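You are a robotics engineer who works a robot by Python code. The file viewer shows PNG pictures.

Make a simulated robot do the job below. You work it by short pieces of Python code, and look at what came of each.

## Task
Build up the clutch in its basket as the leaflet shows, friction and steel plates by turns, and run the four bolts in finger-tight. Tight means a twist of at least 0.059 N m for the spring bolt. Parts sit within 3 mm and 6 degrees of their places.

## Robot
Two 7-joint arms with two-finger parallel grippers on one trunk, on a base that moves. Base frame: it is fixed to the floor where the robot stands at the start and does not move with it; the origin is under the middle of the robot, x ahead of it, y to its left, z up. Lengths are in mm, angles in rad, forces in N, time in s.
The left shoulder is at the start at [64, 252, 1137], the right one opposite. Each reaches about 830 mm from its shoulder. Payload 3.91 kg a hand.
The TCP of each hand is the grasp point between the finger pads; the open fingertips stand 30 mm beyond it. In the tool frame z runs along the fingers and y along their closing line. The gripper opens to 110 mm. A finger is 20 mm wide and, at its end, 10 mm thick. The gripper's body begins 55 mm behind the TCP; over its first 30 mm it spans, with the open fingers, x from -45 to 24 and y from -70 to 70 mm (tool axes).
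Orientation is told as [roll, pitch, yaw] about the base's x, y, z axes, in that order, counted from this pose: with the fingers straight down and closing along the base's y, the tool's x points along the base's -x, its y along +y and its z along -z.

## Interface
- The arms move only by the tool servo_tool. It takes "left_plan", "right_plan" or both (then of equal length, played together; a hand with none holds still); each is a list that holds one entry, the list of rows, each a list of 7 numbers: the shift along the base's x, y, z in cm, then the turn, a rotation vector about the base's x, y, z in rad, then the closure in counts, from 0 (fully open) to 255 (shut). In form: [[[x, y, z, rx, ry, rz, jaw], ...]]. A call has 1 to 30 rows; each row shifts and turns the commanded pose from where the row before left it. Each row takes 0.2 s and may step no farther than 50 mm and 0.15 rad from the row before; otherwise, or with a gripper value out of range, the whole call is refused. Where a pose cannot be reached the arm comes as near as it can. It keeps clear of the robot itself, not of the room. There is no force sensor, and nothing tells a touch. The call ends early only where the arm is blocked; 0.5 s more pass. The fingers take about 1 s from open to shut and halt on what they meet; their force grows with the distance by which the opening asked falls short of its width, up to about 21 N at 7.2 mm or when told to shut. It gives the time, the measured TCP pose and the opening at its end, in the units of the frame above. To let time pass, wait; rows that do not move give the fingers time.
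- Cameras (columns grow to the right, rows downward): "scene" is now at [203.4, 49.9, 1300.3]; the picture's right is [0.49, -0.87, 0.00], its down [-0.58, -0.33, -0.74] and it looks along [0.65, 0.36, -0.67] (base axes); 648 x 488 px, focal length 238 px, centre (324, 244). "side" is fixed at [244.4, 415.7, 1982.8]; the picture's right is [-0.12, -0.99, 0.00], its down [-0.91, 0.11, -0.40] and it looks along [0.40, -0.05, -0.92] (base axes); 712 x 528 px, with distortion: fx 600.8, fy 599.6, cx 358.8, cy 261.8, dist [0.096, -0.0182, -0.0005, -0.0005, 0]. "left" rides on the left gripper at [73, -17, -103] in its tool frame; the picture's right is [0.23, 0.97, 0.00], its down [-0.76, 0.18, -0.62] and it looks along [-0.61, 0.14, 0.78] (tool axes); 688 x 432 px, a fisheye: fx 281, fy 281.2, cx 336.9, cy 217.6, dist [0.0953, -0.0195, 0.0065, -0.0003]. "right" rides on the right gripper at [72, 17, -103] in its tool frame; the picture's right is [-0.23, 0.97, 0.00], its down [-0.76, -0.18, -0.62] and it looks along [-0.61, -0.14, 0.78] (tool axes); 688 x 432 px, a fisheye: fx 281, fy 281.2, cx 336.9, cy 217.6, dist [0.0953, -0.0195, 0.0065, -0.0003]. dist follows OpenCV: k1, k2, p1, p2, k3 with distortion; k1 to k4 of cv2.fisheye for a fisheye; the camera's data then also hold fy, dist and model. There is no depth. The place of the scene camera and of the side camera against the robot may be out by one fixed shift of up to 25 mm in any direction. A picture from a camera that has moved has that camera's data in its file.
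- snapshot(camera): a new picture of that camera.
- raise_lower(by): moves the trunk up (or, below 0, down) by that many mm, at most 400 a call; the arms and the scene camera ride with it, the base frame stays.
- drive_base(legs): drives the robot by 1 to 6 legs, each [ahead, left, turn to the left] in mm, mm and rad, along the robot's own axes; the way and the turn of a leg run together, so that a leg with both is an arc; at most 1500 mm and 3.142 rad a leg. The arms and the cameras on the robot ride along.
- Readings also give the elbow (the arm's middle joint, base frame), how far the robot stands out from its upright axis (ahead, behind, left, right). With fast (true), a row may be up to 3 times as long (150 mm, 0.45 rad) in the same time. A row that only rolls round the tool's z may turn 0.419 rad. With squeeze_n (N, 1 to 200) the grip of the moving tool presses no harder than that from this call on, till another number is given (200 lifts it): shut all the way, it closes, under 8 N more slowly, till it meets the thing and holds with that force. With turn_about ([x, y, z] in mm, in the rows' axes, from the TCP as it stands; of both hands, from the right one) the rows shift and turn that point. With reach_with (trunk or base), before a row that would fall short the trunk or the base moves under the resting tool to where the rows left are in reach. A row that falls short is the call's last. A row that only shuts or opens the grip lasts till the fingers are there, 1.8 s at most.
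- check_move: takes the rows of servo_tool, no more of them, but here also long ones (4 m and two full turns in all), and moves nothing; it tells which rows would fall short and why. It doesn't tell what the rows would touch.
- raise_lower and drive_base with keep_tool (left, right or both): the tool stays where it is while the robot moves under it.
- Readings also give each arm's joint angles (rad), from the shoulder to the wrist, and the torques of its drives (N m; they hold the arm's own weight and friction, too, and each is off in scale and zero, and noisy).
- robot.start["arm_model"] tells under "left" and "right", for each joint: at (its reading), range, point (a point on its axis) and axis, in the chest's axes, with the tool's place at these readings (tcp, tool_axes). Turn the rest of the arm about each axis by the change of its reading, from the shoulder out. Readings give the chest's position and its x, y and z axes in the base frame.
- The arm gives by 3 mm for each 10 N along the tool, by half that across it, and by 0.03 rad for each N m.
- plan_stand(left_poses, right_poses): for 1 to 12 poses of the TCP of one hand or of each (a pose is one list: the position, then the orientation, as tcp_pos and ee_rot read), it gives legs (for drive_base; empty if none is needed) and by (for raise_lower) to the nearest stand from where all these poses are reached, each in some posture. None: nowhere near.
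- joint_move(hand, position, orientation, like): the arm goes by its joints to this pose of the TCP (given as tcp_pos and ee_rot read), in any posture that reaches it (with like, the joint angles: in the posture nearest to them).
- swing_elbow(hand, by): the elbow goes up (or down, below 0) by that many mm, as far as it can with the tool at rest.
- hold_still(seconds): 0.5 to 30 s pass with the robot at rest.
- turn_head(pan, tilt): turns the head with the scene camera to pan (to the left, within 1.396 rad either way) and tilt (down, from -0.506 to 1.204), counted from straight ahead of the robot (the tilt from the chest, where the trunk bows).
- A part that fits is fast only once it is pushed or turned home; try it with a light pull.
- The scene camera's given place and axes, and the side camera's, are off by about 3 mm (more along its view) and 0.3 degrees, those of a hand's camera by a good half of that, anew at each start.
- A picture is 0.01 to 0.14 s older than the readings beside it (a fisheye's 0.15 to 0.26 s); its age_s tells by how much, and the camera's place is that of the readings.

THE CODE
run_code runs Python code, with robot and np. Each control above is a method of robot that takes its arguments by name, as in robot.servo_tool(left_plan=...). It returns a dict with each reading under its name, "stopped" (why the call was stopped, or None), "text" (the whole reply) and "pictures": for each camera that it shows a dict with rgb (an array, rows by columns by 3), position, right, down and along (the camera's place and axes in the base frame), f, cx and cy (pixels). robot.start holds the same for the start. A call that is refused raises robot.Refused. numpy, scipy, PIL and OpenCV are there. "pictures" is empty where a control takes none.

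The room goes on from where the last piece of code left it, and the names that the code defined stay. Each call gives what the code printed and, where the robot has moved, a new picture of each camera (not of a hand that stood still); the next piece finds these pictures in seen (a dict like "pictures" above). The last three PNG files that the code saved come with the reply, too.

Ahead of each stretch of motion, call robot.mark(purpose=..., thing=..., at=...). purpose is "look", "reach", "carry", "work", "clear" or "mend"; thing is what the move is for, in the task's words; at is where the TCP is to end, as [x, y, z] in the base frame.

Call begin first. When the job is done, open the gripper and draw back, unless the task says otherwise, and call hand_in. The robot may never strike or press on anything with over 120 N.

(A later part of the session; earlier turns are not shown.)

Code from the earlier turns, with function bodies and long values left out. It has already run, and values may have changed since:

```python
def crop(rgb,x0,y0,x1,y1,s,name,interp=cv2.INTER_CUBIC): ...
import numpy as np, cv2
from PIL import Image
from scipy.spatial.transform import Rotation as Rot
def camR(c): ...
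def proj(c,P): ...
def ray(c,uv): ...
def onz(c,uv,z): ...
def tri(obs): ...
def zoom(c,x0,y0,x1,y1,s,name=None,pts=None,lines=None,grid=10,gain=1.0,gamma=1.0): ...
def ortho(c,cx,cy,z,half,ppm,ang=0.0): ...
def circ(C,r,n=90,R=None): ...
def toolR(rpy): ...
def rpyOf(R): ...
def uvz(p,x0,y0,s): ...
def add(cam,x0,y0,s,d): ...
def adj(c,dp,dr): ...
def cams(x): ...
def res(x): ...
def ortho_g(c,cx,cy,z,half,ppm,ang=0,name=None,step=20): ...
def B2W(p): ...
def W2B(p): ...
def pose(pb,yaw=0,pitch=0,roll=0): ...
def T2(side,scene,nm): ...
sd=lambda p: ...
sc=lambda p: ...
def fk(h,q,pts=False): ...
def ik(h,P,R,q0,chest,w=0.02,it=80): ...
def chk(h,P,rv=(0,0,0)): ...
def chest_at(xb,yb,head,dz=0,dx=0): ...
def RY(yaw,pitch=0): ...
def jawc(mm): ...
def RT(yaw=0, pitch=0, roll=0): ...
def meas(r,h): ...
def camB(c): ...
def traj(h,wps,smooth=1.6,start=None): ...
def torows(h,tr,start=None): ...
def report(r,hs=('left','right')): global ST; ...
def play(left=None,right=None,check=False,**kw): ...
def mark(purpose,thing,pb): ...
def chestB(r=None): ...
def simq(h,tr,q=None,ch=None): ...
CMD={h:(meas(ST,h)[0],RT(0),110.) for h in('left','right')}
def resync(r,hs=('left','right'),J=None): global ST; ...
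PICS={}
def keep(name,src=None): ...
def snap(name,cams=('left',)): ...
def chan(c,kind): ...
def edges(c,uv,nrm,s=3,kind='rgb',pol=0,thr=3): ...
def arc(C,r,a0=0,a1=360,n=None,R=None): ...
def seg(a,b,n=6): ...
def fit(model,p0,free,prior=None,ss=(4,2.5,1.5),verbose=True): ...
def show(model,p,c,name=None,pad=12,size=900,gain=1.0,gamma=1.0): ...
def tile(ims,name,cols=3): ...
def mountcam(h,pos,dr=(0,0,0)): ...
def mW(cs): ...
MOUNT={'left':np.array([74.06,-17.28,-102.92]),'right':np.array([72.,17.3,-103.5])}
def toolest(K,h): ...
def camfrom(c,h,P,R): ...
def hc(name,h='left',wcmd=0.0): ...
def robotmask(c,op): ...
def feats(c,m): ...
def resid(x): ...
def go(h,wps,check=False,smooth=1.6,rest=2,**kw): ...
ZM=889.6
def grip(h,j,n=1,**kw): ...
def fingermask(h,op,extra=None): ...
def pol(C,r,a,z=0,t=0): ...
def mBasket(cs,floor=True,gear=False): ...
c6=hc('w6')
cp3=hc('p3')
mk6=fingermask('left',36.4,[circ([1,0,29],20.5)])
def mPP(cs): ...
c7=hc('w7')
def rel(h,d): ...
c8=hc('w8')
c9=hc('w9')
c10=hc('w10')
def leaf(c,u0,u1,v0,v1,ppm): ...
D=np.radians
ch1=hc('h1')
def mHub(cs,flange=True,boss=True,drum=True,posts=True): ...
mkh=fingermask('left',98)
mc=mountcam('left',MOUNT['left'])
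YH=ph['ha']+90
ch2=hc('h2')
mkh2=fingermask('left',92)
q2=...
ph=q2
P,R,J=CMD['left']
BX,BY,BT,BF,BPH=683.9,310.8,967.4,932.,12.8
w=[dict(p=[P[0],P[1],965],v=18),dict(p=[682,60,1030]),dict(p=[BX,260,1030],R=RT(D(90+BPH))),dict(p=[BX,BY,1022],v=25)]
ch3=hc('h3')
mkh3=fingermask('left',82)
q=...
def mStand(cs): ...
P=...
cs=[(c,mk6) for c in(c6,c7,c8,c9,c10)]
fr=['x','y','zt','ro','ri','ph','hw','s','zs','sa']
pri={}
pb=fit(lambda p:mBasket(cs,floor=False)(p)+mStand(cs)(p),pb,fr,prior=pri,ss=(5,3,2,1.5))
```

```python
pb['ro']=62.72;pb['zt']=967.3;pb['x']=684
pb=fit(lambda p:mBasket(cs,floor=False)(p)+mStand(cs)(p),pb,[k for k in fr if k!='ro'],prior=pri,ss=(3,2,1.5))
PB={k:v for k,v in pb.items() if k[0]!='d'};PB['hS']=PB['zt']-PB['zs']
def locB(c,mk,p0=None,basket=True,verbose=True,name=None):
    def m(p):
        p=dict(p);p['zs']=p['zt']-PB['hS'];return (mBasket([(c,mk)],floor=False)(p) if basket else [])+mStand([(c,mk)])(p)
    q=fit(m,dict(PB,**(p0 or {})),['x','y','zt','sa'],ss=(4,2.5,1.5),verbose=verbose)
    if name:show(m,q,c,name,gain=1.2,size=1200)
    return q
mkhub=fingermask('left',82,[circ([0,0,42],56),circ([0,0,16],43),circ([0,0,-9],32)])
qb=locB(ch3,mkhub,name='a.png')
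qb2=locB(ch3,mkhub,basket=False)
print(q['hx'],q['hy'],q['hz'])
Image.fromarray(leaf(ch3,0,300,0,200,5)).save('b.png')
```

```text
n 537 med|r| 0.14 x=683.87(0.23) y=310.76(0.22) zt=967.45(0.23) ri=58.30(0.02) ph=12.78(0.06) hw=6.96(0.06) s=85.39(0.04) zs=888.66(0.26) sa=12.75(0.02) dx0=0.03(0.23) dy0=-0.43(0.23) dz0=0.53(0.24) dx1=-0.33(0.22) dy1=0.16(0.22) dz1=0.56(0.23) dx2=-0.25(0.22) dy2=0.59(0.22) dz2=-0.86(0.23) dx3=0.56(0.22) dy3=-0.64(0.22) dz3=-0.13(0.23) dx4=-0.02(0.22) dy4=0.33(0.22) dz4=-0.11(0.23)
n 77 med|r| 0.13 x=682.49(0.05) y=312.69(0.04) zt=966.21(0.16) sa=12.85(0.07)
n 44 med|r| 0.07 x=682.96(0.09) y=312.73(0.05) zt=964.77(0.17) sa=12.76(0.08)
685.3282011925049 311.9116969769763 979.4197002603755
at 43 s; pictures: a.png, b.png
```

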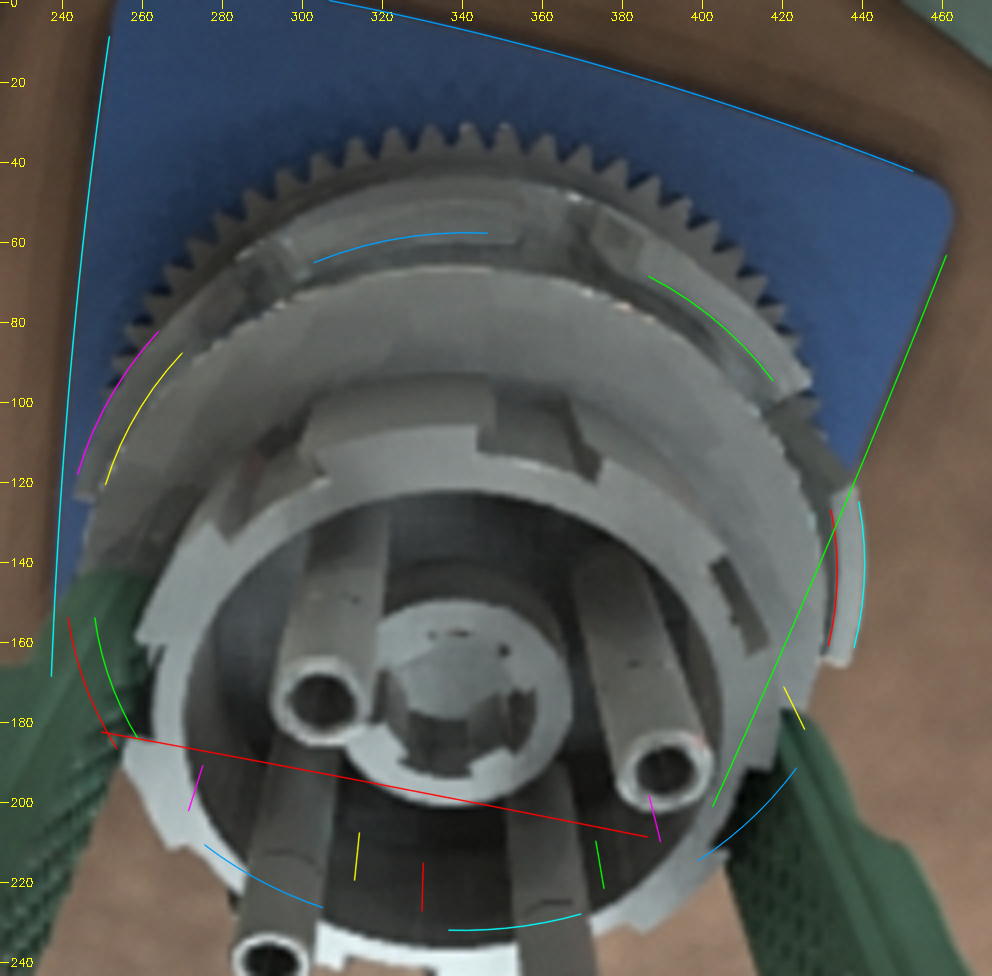

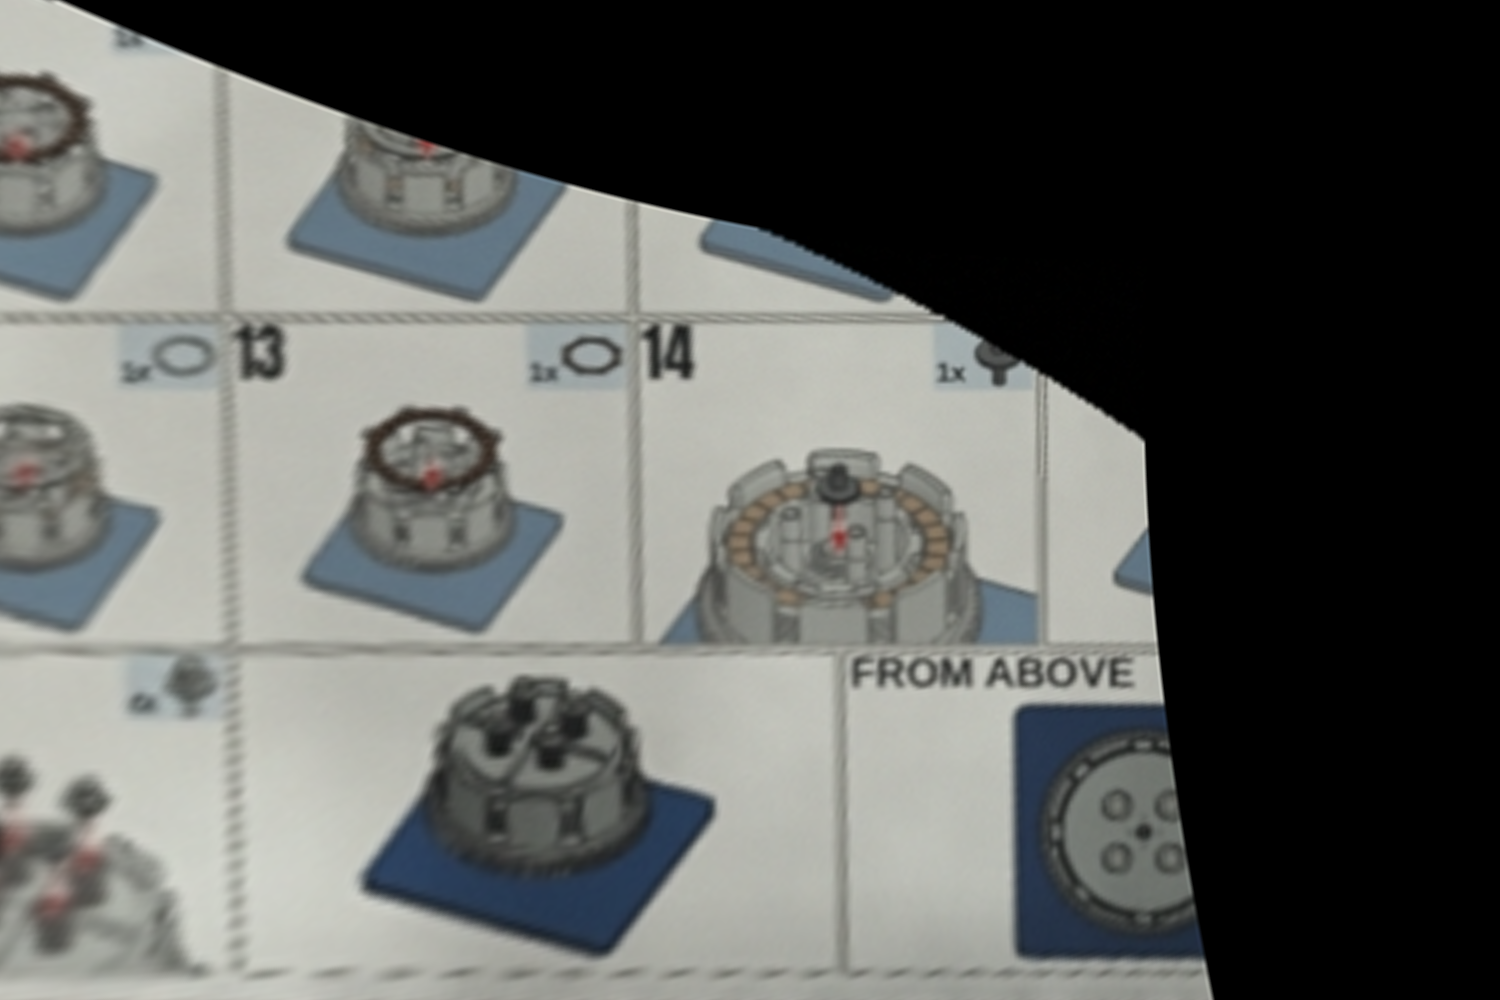

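```python
PH=dict(ph)
def locH(c,mk,p0,free=('hx','hy','hz','ha','rx','ry'),**kw):
    v=np.degrees(np.arctan2(c['position'][1]-p0['hy'],c['position'][0]-p0['hx']))
    return fit(mHub([(c,mk)],**kw),dict(PH,**dict(dict(ha=BPH,ha0=p0.get('ha',BPH),view0=v,rx=0,ry=0),**p0)),list(free),ss=(4,2,1.5))
r=go('left',[dict(p=rel('left',[-2.7,.7,-6]),v=8),dict(p=rel('left',[-2.7,.7,-21]),v=8)],rest=3)
K=snap('h4');c=ch4=hc('h4');print(c['tcp'])
q=locH(c,mkh3,dict(hx=c['tcp'][0],hy=c['tcp'][1]-.8,hz=c['tcp'][2]-42.1))
qb=locB(c,mkhub,dict(x=682.6,y=312.5),name='a.png')
qb2=locB(c,mkhub,dict(x=682.6,y=312.5),basket=False)
zoom(c,295,135,385,215,12,'b.png',gain=1.3)
```

```text
left tcp [ 681.32  312.08 1001.1 ] err [0.12 0.58 0.1 ] roterr [-1.  3.  4.] open 81.3 
   q [ 2.19  1.38 -1.59  1.86 -1.5   1.69 -0.72] tau [13.06 -2.93  9.29 -0.33  0.06  0.13 -0.06] elbow [ 419.  464. 1151.]
["left joints allow a turn about the tool's z of: [2.269, -3.665]"]
[ 681.65  312.61 1001.07]
n 209 med|r| 0.19 hx=681.60(0.03) hy=311.84(0.04) hz=958.96(0.06) ha=12.62(0.07) rx=-0.04(0.05) ry=-0.36(0.05)
n 86 med|r| 0.10 x=682.28(0.03) y=312.30(0.03) zt=967.14(0.11) sa=12.77(0.06)
n 41 med|r| 0.09 x=682.87(0.10) y=312.33(0.05) zt=965.60(0.14) sa=12.69(0.09)
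at 45 s; pictures: scene, left, side, a.png, b.png
```

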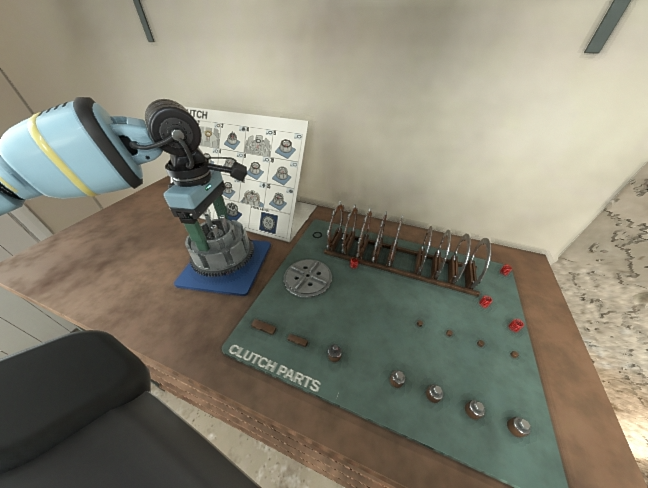

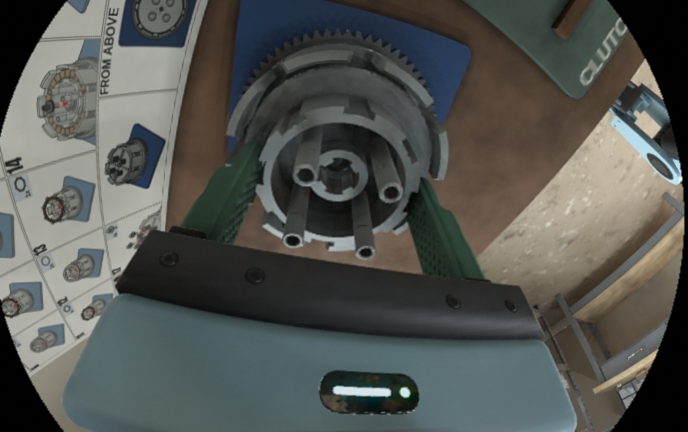

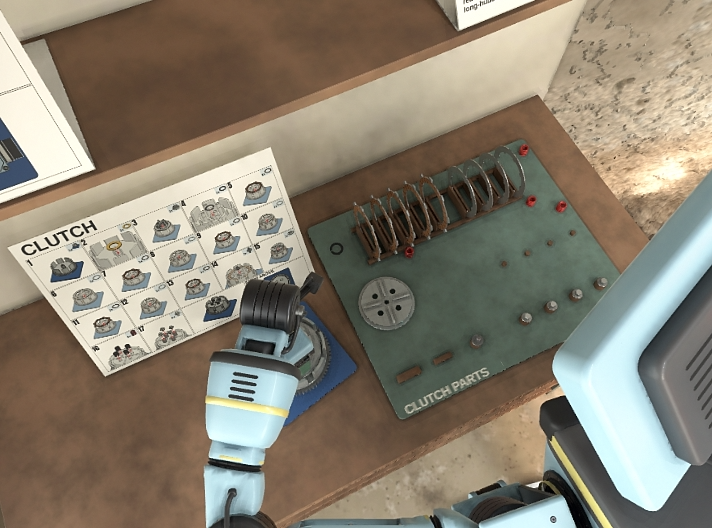

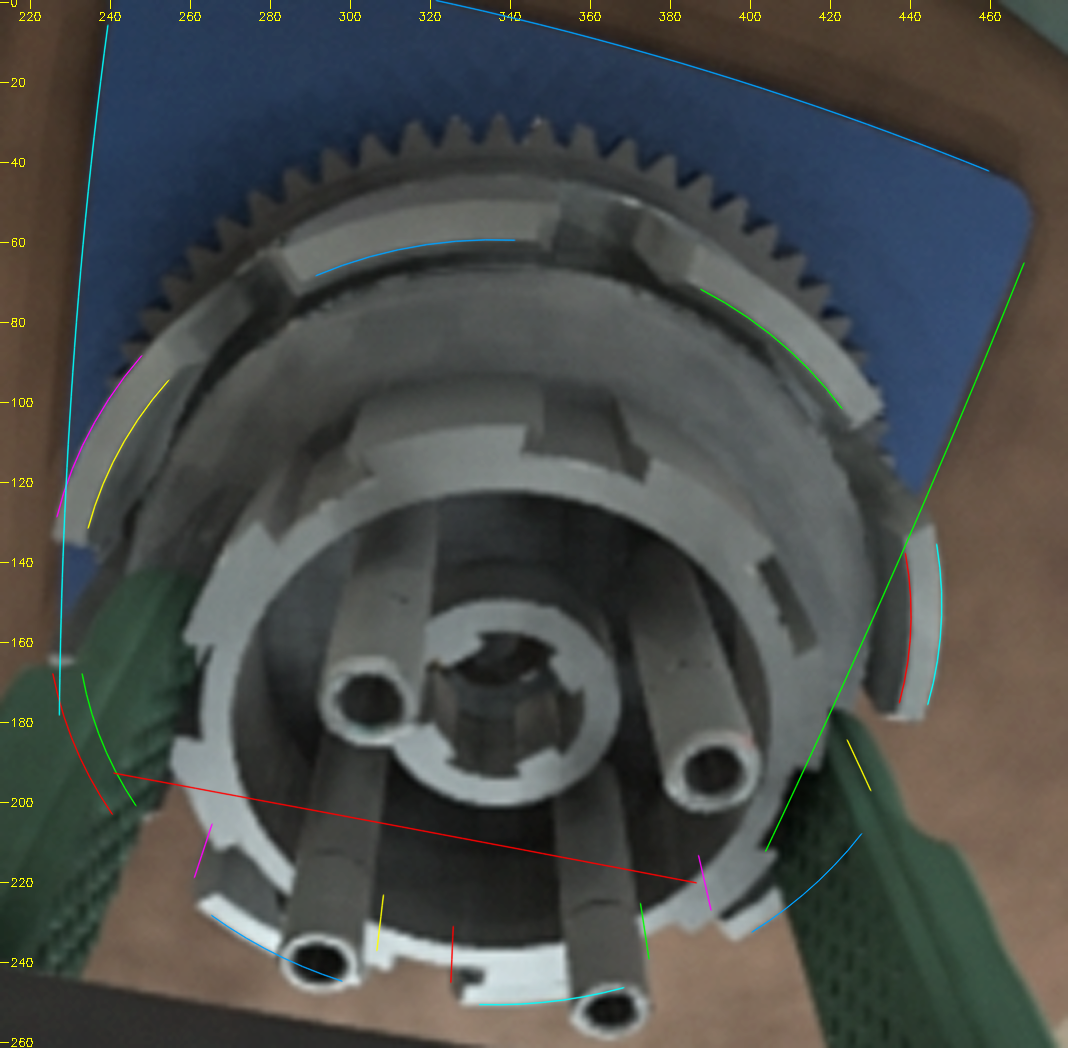

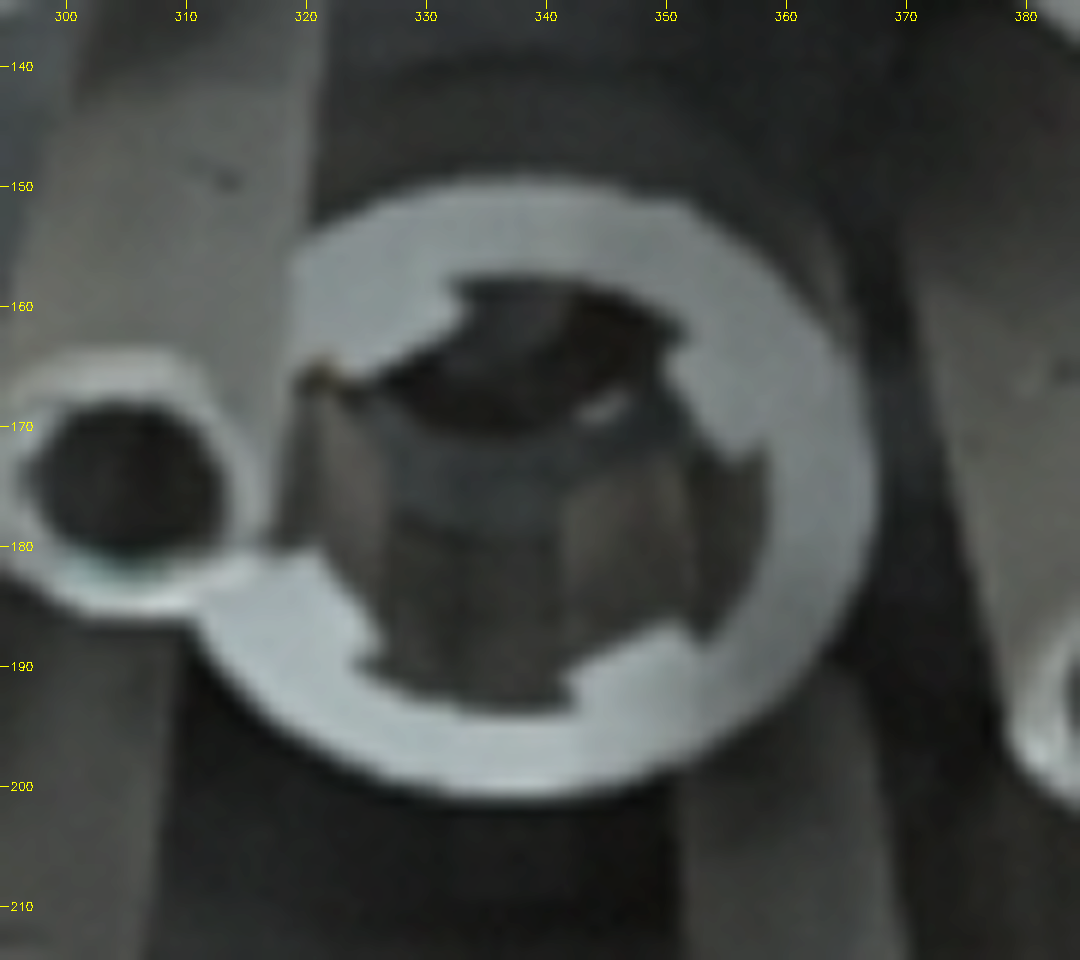

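```python
r=go('left',[dict(p=rel('left',[.7,.45,-2]),v=2),dict(p=rel('left',[.7,.45,-14]),v=3.5)],rest=0)
ez=meas(r,'left')[0][2]-CMD['left'][0][2]
if ez<1.8:
    r=go('left',[dict(p=[*CMD['left'][0][:2],975.0],v=3.5)],rest=2)
K=snap('h5');c=ch5=hc('h5');print(c['tcp'])
q=locH(c,mkh3,dict(hx=c['tcp'][0],hy=c['tcp'][1]-.8,hz=c['tcp'][2]-42.1))
qb=locB(c,mkhub,dict(x=682.4,y=312.4),name='a.png')
zoom(c,295,135,385,215,12,'b.png',gain=1.3)
```

```text
left tcp [682.97 312.26 987.2 ] err [1.07 0.31 0.2 ] roterr [-1.  3.  4.] open 81.3 
   q [ 2.16  1.39 -1.6   1.87 -1.52  1.66 -0.72] tau [12.71 -1.89  9.31 -0.43 -0.02  0.04 -0.01] elbow [ 416.  466. 1150.]
["left joints allow a turn about the tool's z of: [2.269, -3.665]"]
left tcp [682.37 312.99 976.  ] err [0.47 1.04 1.  ] roterr [-0.  2.  4.] open 81.3 
   q [ 2.14  1.39 -1.61  1.87 -1.53  1.63 -0.72] tau [11.89 -2.02  8.5  -0.21  0.3   0.21 -0.04] elbow [ 415.  466. 1145.]
["left joints allow a turn about the tool's z of: [2.269, -3.665]"]
[682.37 313.18 976.01]
n 203 med|r| 0.19 hx=682.33(0.04) hy=312.56(0.04) hz=933.78(0.06) ha=12.63(0.07) rx=0.09(0.05) ry=-0.43(0.06)
n 76 med|r| 0.09 x=682.45(0.03) y=312.65(0.03) zt=967.29(0.09) sa=12.72(0.06)
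at 48 s; pictures: scene, left, side, a.png, b.png
```

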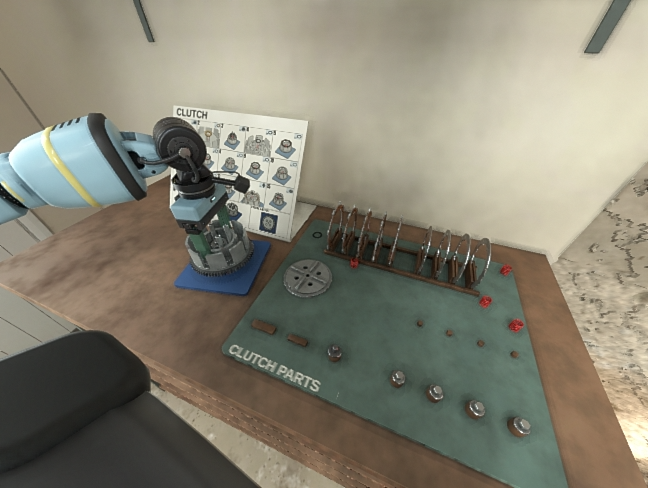

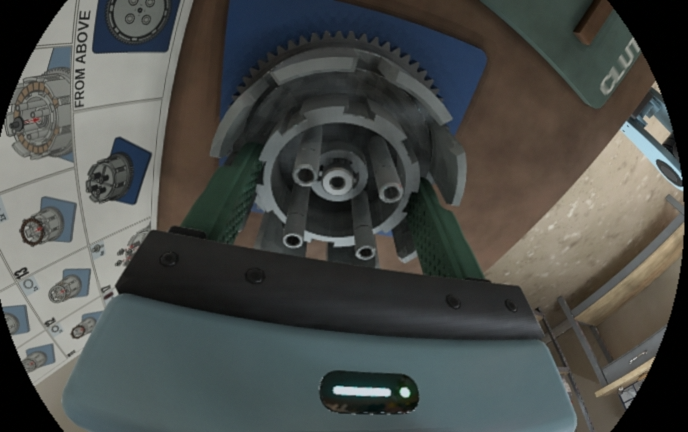

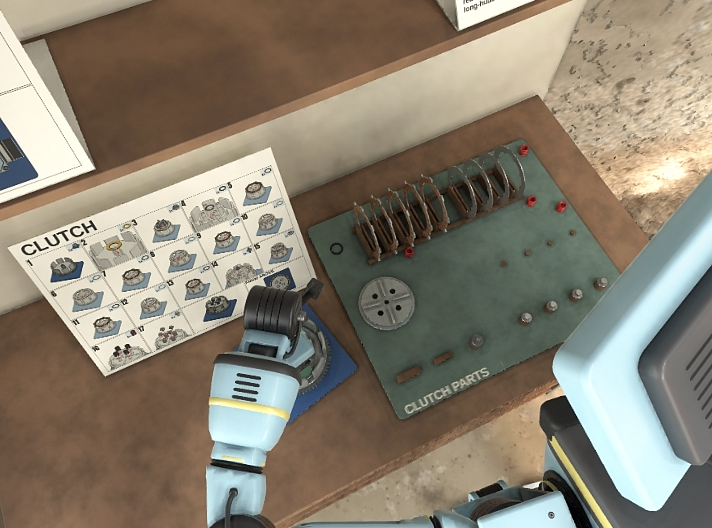

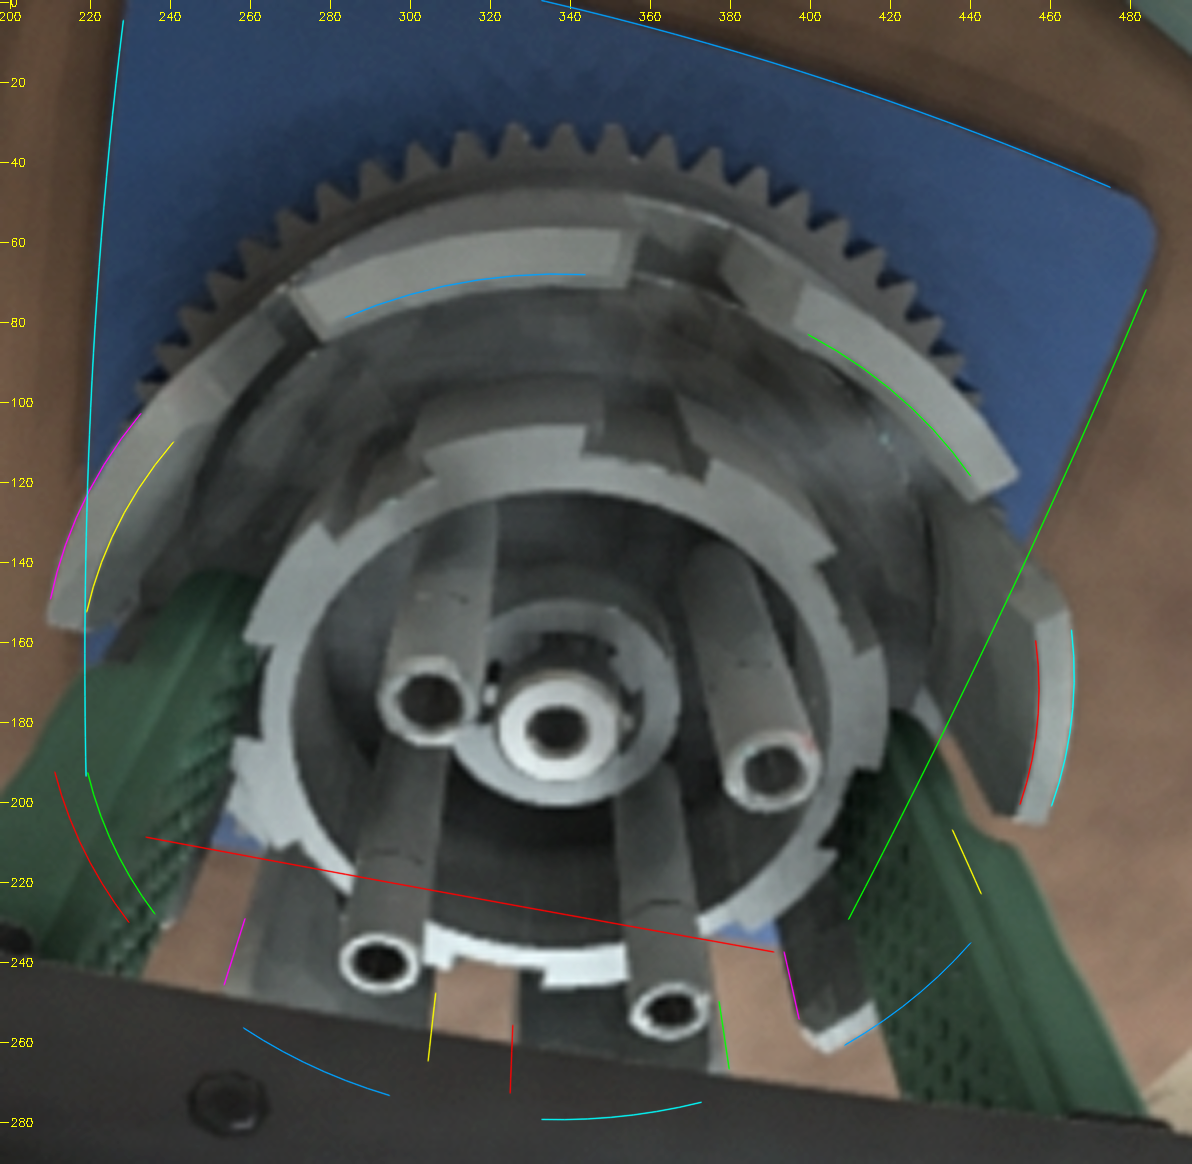

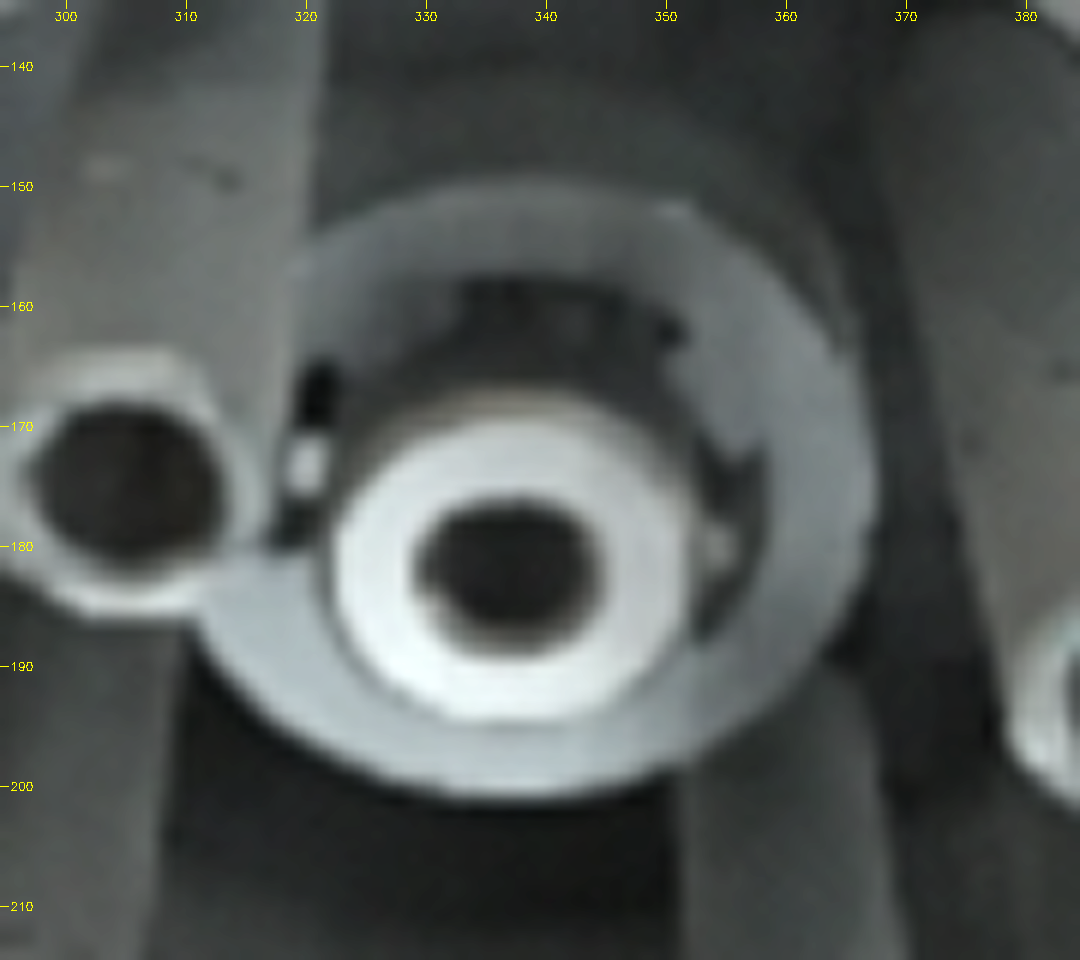

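```python
mark('work','hub',[682.3,312.5,975.5])
r=go('left',[dict(p=rel('left',[.2,.3,-3.5]),v=2)],rest=1)
K=snap('h6');c=hc('h6');print(c['tcp'])
q=locH(c,mkh3,dict(hx=c['tcp'][0],hy=c['tcp'][1]-.8,hz=c['tcp'][2]-42.1))
qb=locB(c,mkhub,dict(x=682.4,y=312.4));print('hub below rim',qb['zt']-q['hz'])
def mRing(cs,a0=0,a1=355):
    return lambda p:[(c,arc([p['x'],p['y'],p['z']],p[r],a0,a1),dict(kind='gray',thr=3,mask=mk)) for c,mk in cs for r in('ro','ri')]
print(onz(cp3,(220.5,211),ZM+.7),onz(c6,(168,231),ZM+.7))
tile([zoom(c6,150,212,190,245,12,gain=1.5),zoom(cp3,203,195,243,228,12,gain=1.5),zoom(ch1,88,175,128,208,12,gain=1.5)],'a.png')
```

```text
left tcp [682.43 312.87 976.  ] err [0.33 0.62 4.5 ] roterr [4. 2. 4.] open 81.3 
   q [ 2.14  1.39 -1.61  1.87 -1.53  1.63 -0.72] tau [ 9.01 -2.18  6.73 -0.22  0.14 -0.04 -0.01] elbow [ 417.  469. 1147.]
["left joints allow a turn about the tool's z of: [2.269, -3.665]"]
[682.47 313.01 975.95]
n 204 med|r| 0.17 hx=682.41(0.04) hy=312.47(0.04) hz=933.76(0.06) ha=12.64(0.07) rx=0.21(0.05) ry=-0.39(0.06)
n 74 med|r| 0.12 x=682.53(0.03) y=312.69(0.03) zt=967.36(0.09) sa=12.70(0.06)
hub below rim 33.60329062103085
[857.91 143.35 890.3 ] [855.28 142.24 890.3 ]
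at 49 s; pictures: scene, side, a.png
```

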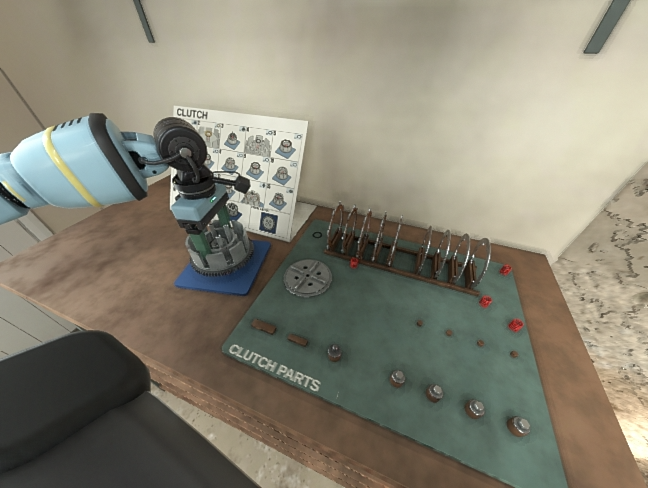

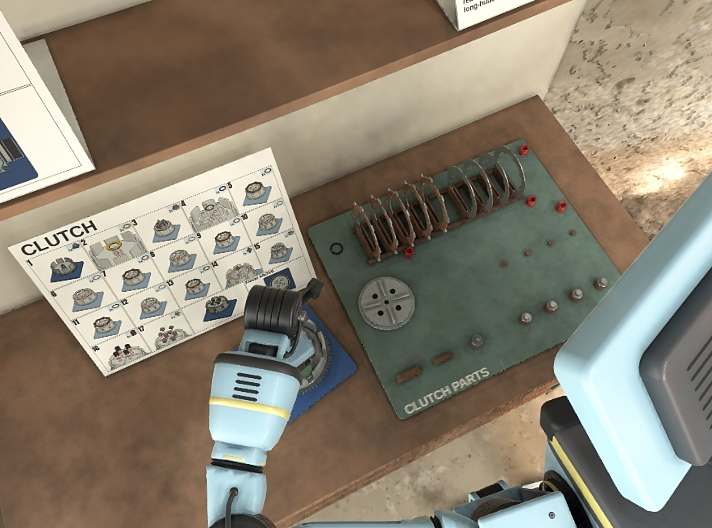

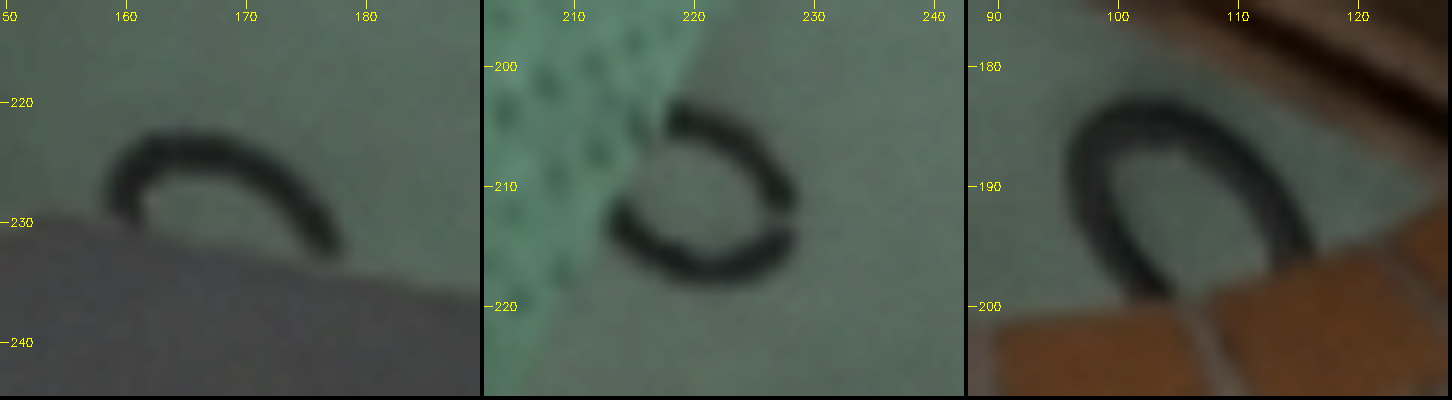

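```python
HZ=933.8
mark('clear','hub',[682.3,312.5,1030])
t=traj('left',[dict(p=[682.2,312.5,975.6],t=1),dict(j=89,t=1.5),dict(t=.7),dict(p=[682.2,312.5,1030],v=28)],1.2)
play(left=t)
mark('reach','snap ring',[855,143,920])
def wv(wz):return [dict(p=[720,260,1060],R=RT(D(150)),j=70,w=wz),dict(p=[810,170,1070],R=RT(D(230)),j=50,w=wz),dict(p=[854,144,1055],R=RT(D(270)),j=38,w=wz,v=30)]
go('left',wv(.135),check=True)
try:r=go('left',wv(.3),rest=3)
except robot.Refused as e:
    print('refused',e);r=go('left',wv(.135),rest=3)
K=snap('r1',('left','scene','side'));c=cr1=hc('r1');print(c['tcp'])
zoom(c,200,0,688,290,3,'a.png',grid=20)
```

```text
left tcp [ 682.05  312.68 1030.5 ] err [-0.15  0.18  0.5 ] roterr [4. 2. 4.] open 88.5 
   q [ 2.2   1.37 -1.52  1.84 -1.48  1.77 -0.72] tau [11.17 -3.92  8.28 -0.65  0.04  0.05  0.01] elbow [ 419.  465. 1159.]
["left joints allow a turn about the tool's z of: [2.269, -3.665]"]
26 rows: every row is in reach
refused row 2 steps farther than a row can; nothing moved
left tcp [ 854.91  143.97 1055.3 ] err [ 0.91 -0.03  0.3 ] roterr [ 2.  1. -5.] open 38.4 
   q [ 2.3   0.62 -1.71  1.06 -1.39  1.68  2.15] tau [22.04 -1.72  6.87 -0.69  0.    0.13 -0.05] elbow [ 584.  287. 1204.]
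["left joints allow a turn about the tool's z of: [5.061, -0.873]"]
[ 854.89  144.19 1054.92]
at 57 s; pictures: scene, left, side, a.png
```

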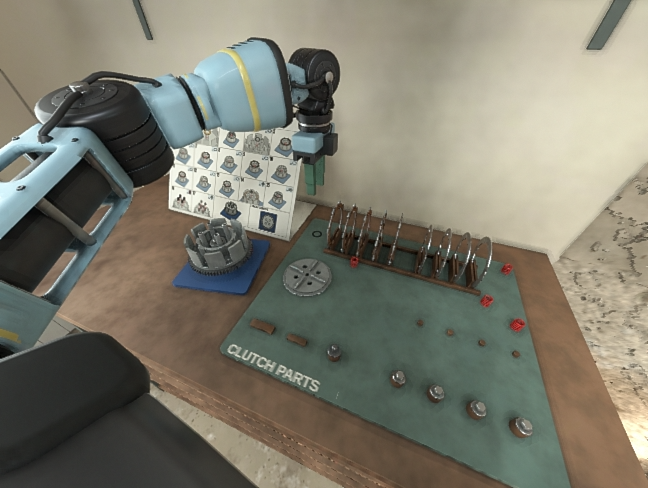

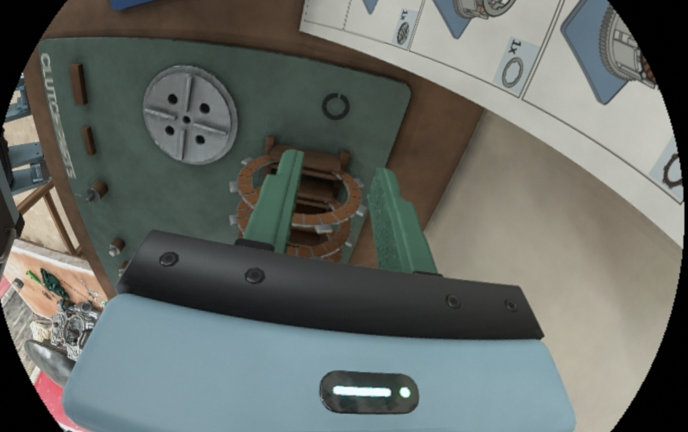

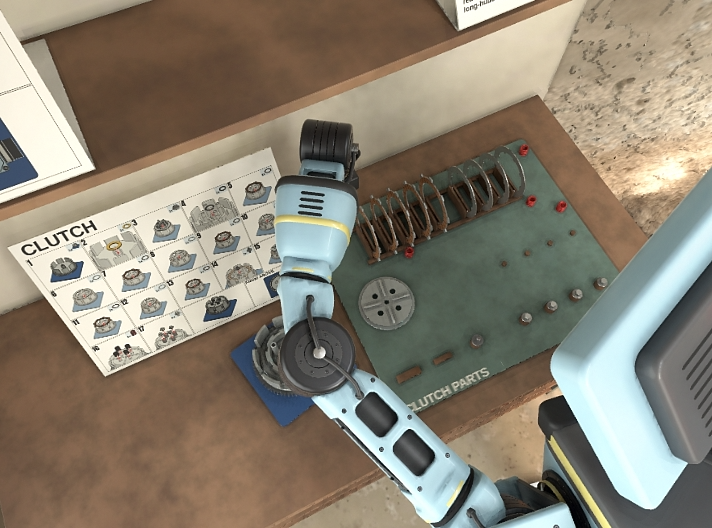

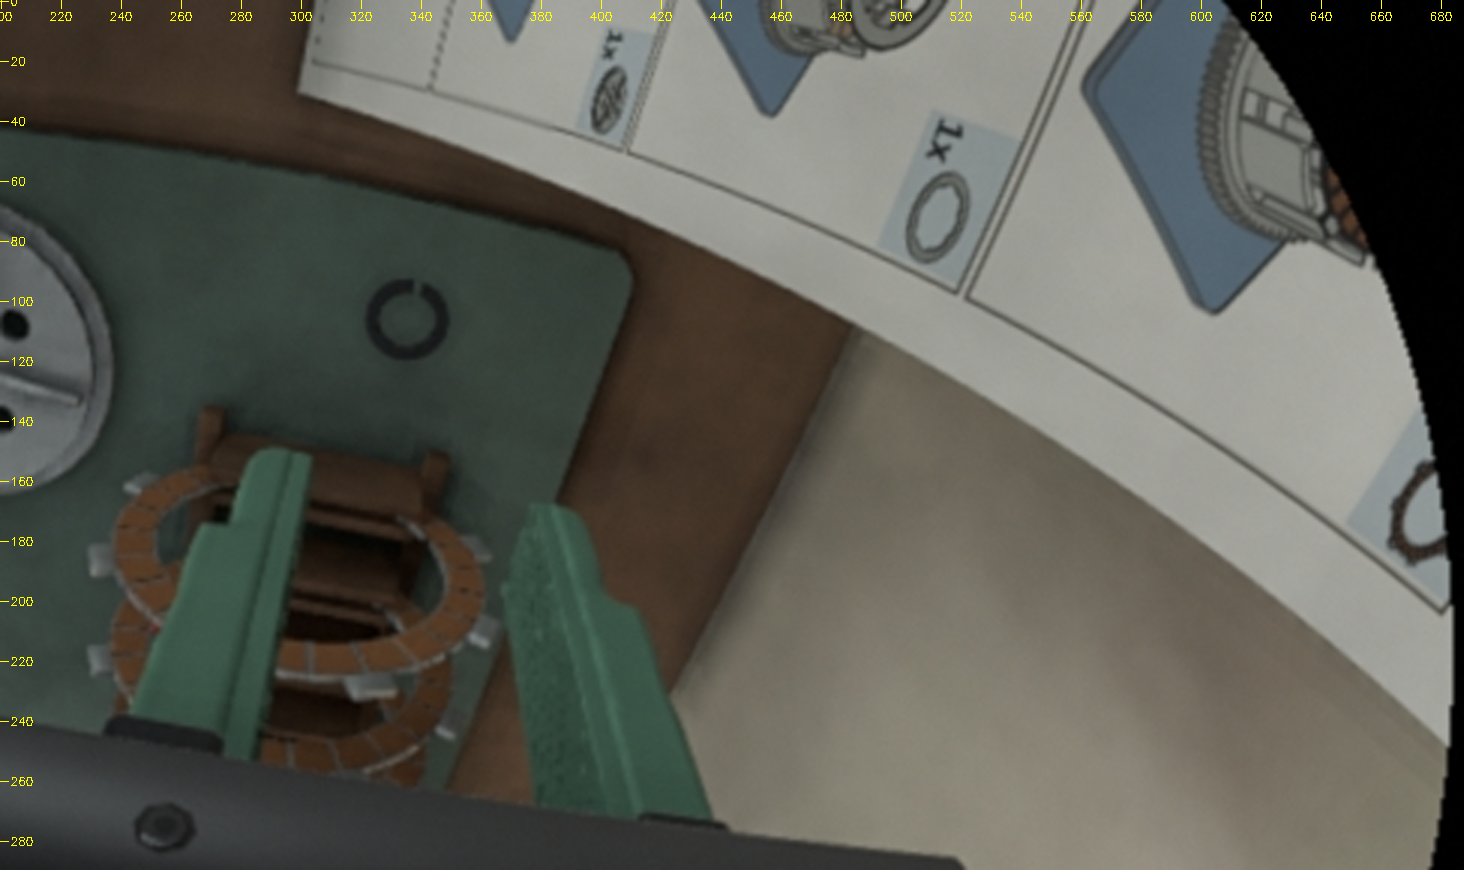

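```python
mkr=fingermask('left',38.4)
pr=fit(mRing([(cr1,mkr)],110,430),dict(zip('xyz',onz(cr1,(335.3,106),ZM+.8)),ro=13,ri=9),['x','y','ro','ri'],ss=(2,1.5))
print('gap dir',np.degrees(np.arctan2(*(onz(cr1,(339,95.5),ZM+.8)[:2]-[pr['x'],pr['y']])[::-1])))
print('leaflet corner',onz(cr1,(299,31),884.5))
for uv in[(400,68),(500,118),(600,182),(680,244)]:
    d=ray(cr1,uv)[0];p=cr1['position'];print('edge if y=205',p+d*((205-p[1])/d[1]))
def mPlate(cs,kind='F',a0=-25,a1=205):
    def m(p):
        L=[]
        for i,(c,mk) in enumerate(cs):
            d=np.array([p.get('dx%d'%i,0),p.get('dy%d'%i,0),p.get('dz%d'%i,0)])
            Rr=Rot.from_rotvec(np.radians([p.get('rx',0),0,p.get('rz',0)])).as_matrix()@np.array([[1,0,0],[0,0,-1],[0,1,0.]])
            s=np.sign(c['position'][1]-p['y']);O=np.array([p['x'],p['y']+s*p['t']/2,p['z']])+d;o=dict(mask=mk,thr=3)
            for k in range(8):
                a=p['a']+45*k
                if -10<(90+45*k)%360<190:
                    L.append((c,O+np.array([pol([0,0],p['rt'],a,0,t) for t in np.linspace(-3.5,3.5,4)])@Rr.T,o))
            L.append((c,arc(O,p['ro'],a0,a1,46,Rr),dict(o,kind='RB')));L.append((c,arc(O,p['ri'],a0+10,a1-10,40,Rr),dict(o,kind='RB')))
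        return L
    return m
print(tri([(cr1,np.array([323,229.5])),(ch1,np.array([62,258]))]))
pf=dict(x=843,y=86,z=950,t=3,ro=55,ri=43.5,rt=63,a=90,rx=0,rz=0)
a=show(mPlate([(cr1,mkr)]),pf,cr1,size=800,gain=1.3);b=show(mPlate([(c6,mk6)]),pf,c6,size=600,gain=1.3)
tile([a,b],'a.png')
K=PICS['p3'];P,R,_=K['cmd']['left'];out=[]
def box(c0,Rm,hs):
    V=np.array([[x,y,z] for x in(-1,1) for y in(-1,1) for z in(-1,1)])*hs
    V=c0+V@Rm;return [V[[0,1,3,2,0,4,5,7,6,4]],V[[1,5]],V[[3,7]],V[[2,6]]]
for nm,key in(('p3','scene'),('p3','side')):
    cc=adj(PICS[nm][key],W2B([1,6,2]),[0,0,0]);cl=PICS[nm]['left'];Rm=camR(cl)
    L=[proj(cc,l) for l in box(cl['position']-Rm[2]*13,Rm,np.array([20,20,13]))]+[proj(cc,l) for l in box(P+R@[-10.5,0,-70],R.T,np.array([34.5,70,15]))]
    u=proj(cc,P+[-20,0,90])[0];out.append(zoom(cc,u[0]-70,u[1]-70,u[0]+70,u[1]+70,5,lines=L))
tile(out,'b.png')
```

```text
n 128 med|r| 0.13 x=853.45(0.04) y=142.52(0.04) ro=13.36(0.04) ri=8.71(0.04)
gap dir 84.36485274326193
leaflet corner [806.96 203.04 884.5 ]
edge if y=205 [ 871.16  205.   1020.11]
edge if y=205 [ 898.59  205.   1069.52]
edge if y=205 [ 919.66  205.   1101.96]
edge if y=205 [ 942.02  205.   1124.45]
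(array([ 841.17,   97.9 , 1004.31]), array([-20.27, -16.58, -25.22,  -9.93]))
at 57 s; pictures: a.png, b.png
```

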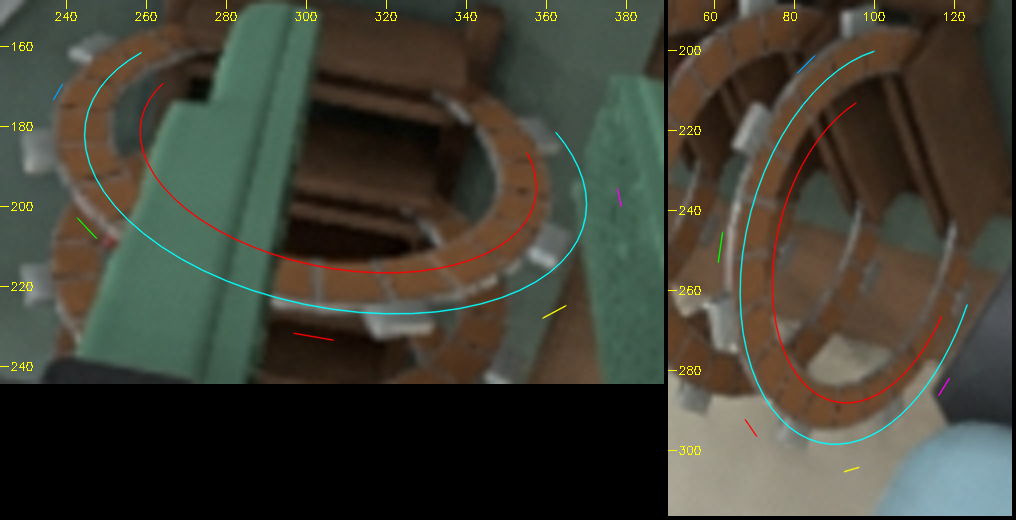

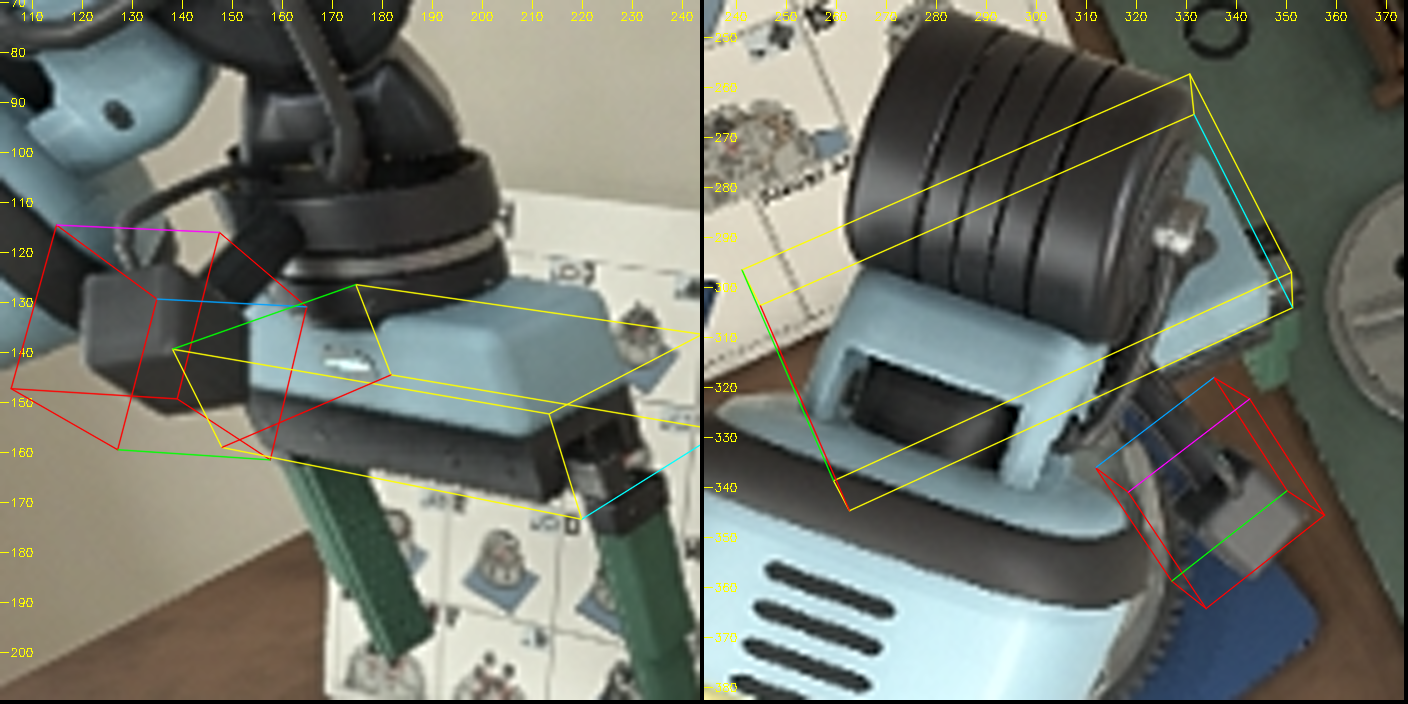

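```python
pf=dict(x=837,y=87,z=950,t=3,ro=55,ri=44,rt=63,a=81,rx=0,rz=0)
cs=[(cr1,mkr),(c6,mk6),(c8,mk6)]
pf=fit(mPlate(cs,a0=0,a1=180),pf,['x','y','z','ro','ri','rt','a'],ss=(4,3,2,1.5))
pf=fit(mPlate(cs,a0=0,a1=180),pf,['x','y','z','ro','ri','rt','a','rx','rz'],ss=(2,1.5))
a=show(mPlate([(cr1,mkr)]),pf,cr1,size=800,gain=1.3);b=show(mPlate([(c6,mk6)]),pf,c6,size=600,gain=1.3)
tile([a,b],'a.png')
```

```text
n 177 med|r| 0.26 x=835.74(0.06) y=87.10(0.07) z=951.04(0.12) ro=53.40(0.07) ri=43.01(0.09) rt=74.67(0.14) a=124.58(3.09)
n 179 med|r| 0.28 x=835.66(0.06) y=87.44(0.12) z=951.15(0.14) ro=53.40(0.08) ri=43.02(0.10) rt=75.03(0.20) a=122.42(3.24) rx=0.39(0.22) rz=-0.43(0.09)
at 57 s; pictures: a.png
```

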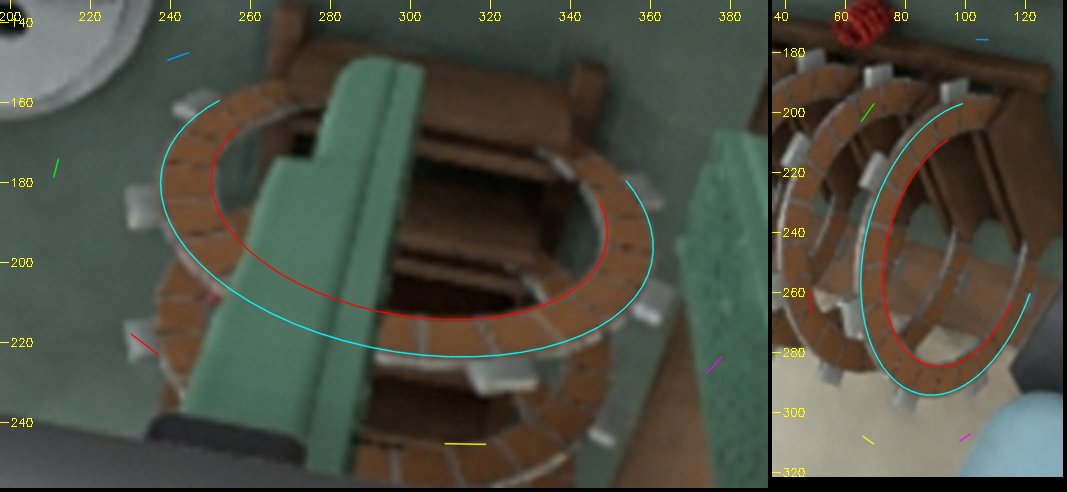

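```python
r=go('left',[dict(p=[853,143.3,1000],v=25),dict(p=[852.8,143.0,925],v=18,j=36)],rest=3)
K=snap('r2',('left','scene'));c=cr2=hc('r2');print(c['tcp'])
mkr=fingermask('left',36)
q=fit(mRing([(c,mkr)],110,430),pr,['x','y','ro','ri'],ss=(4,2,1.5))
q2=fit(mRing([(c,mkr)],110,430),pr,['x','y','z'],ss=(4,2,1.5))
show(mRing([(c,mkr)],110,430),q,c,'a.png',pad=30,gain=1.5)
```

```text
left tcp [854.71 143.09 923.7 ] err [ 1.91  0.09 -1.3 ] roterr [ 2.  1. -5.] open 36.6 
   q [ 2.1   0.65 -1.77  1.14 -1.46  1.45  2.19] tau [22.78 -0.72  7.24 -0.71  0.02  0.18  0.01] elbow [ 589.  297. 1147.]
["left joints allow a turn about the tool's z of: [5.061, -0.698]"]
[853.95 143.5  923.14]
n 125 med|r| 0.24 x=854.21(0.03) y=143.51(0.03) ro=13.38(0.03) ri=8.45(0.03)
n 125 med|r| 0.29 x=854.33(0.04) y=142.98(0.14) z=889.59(0.25)
at 60 s; pictures: scene, left, side, a.png
```

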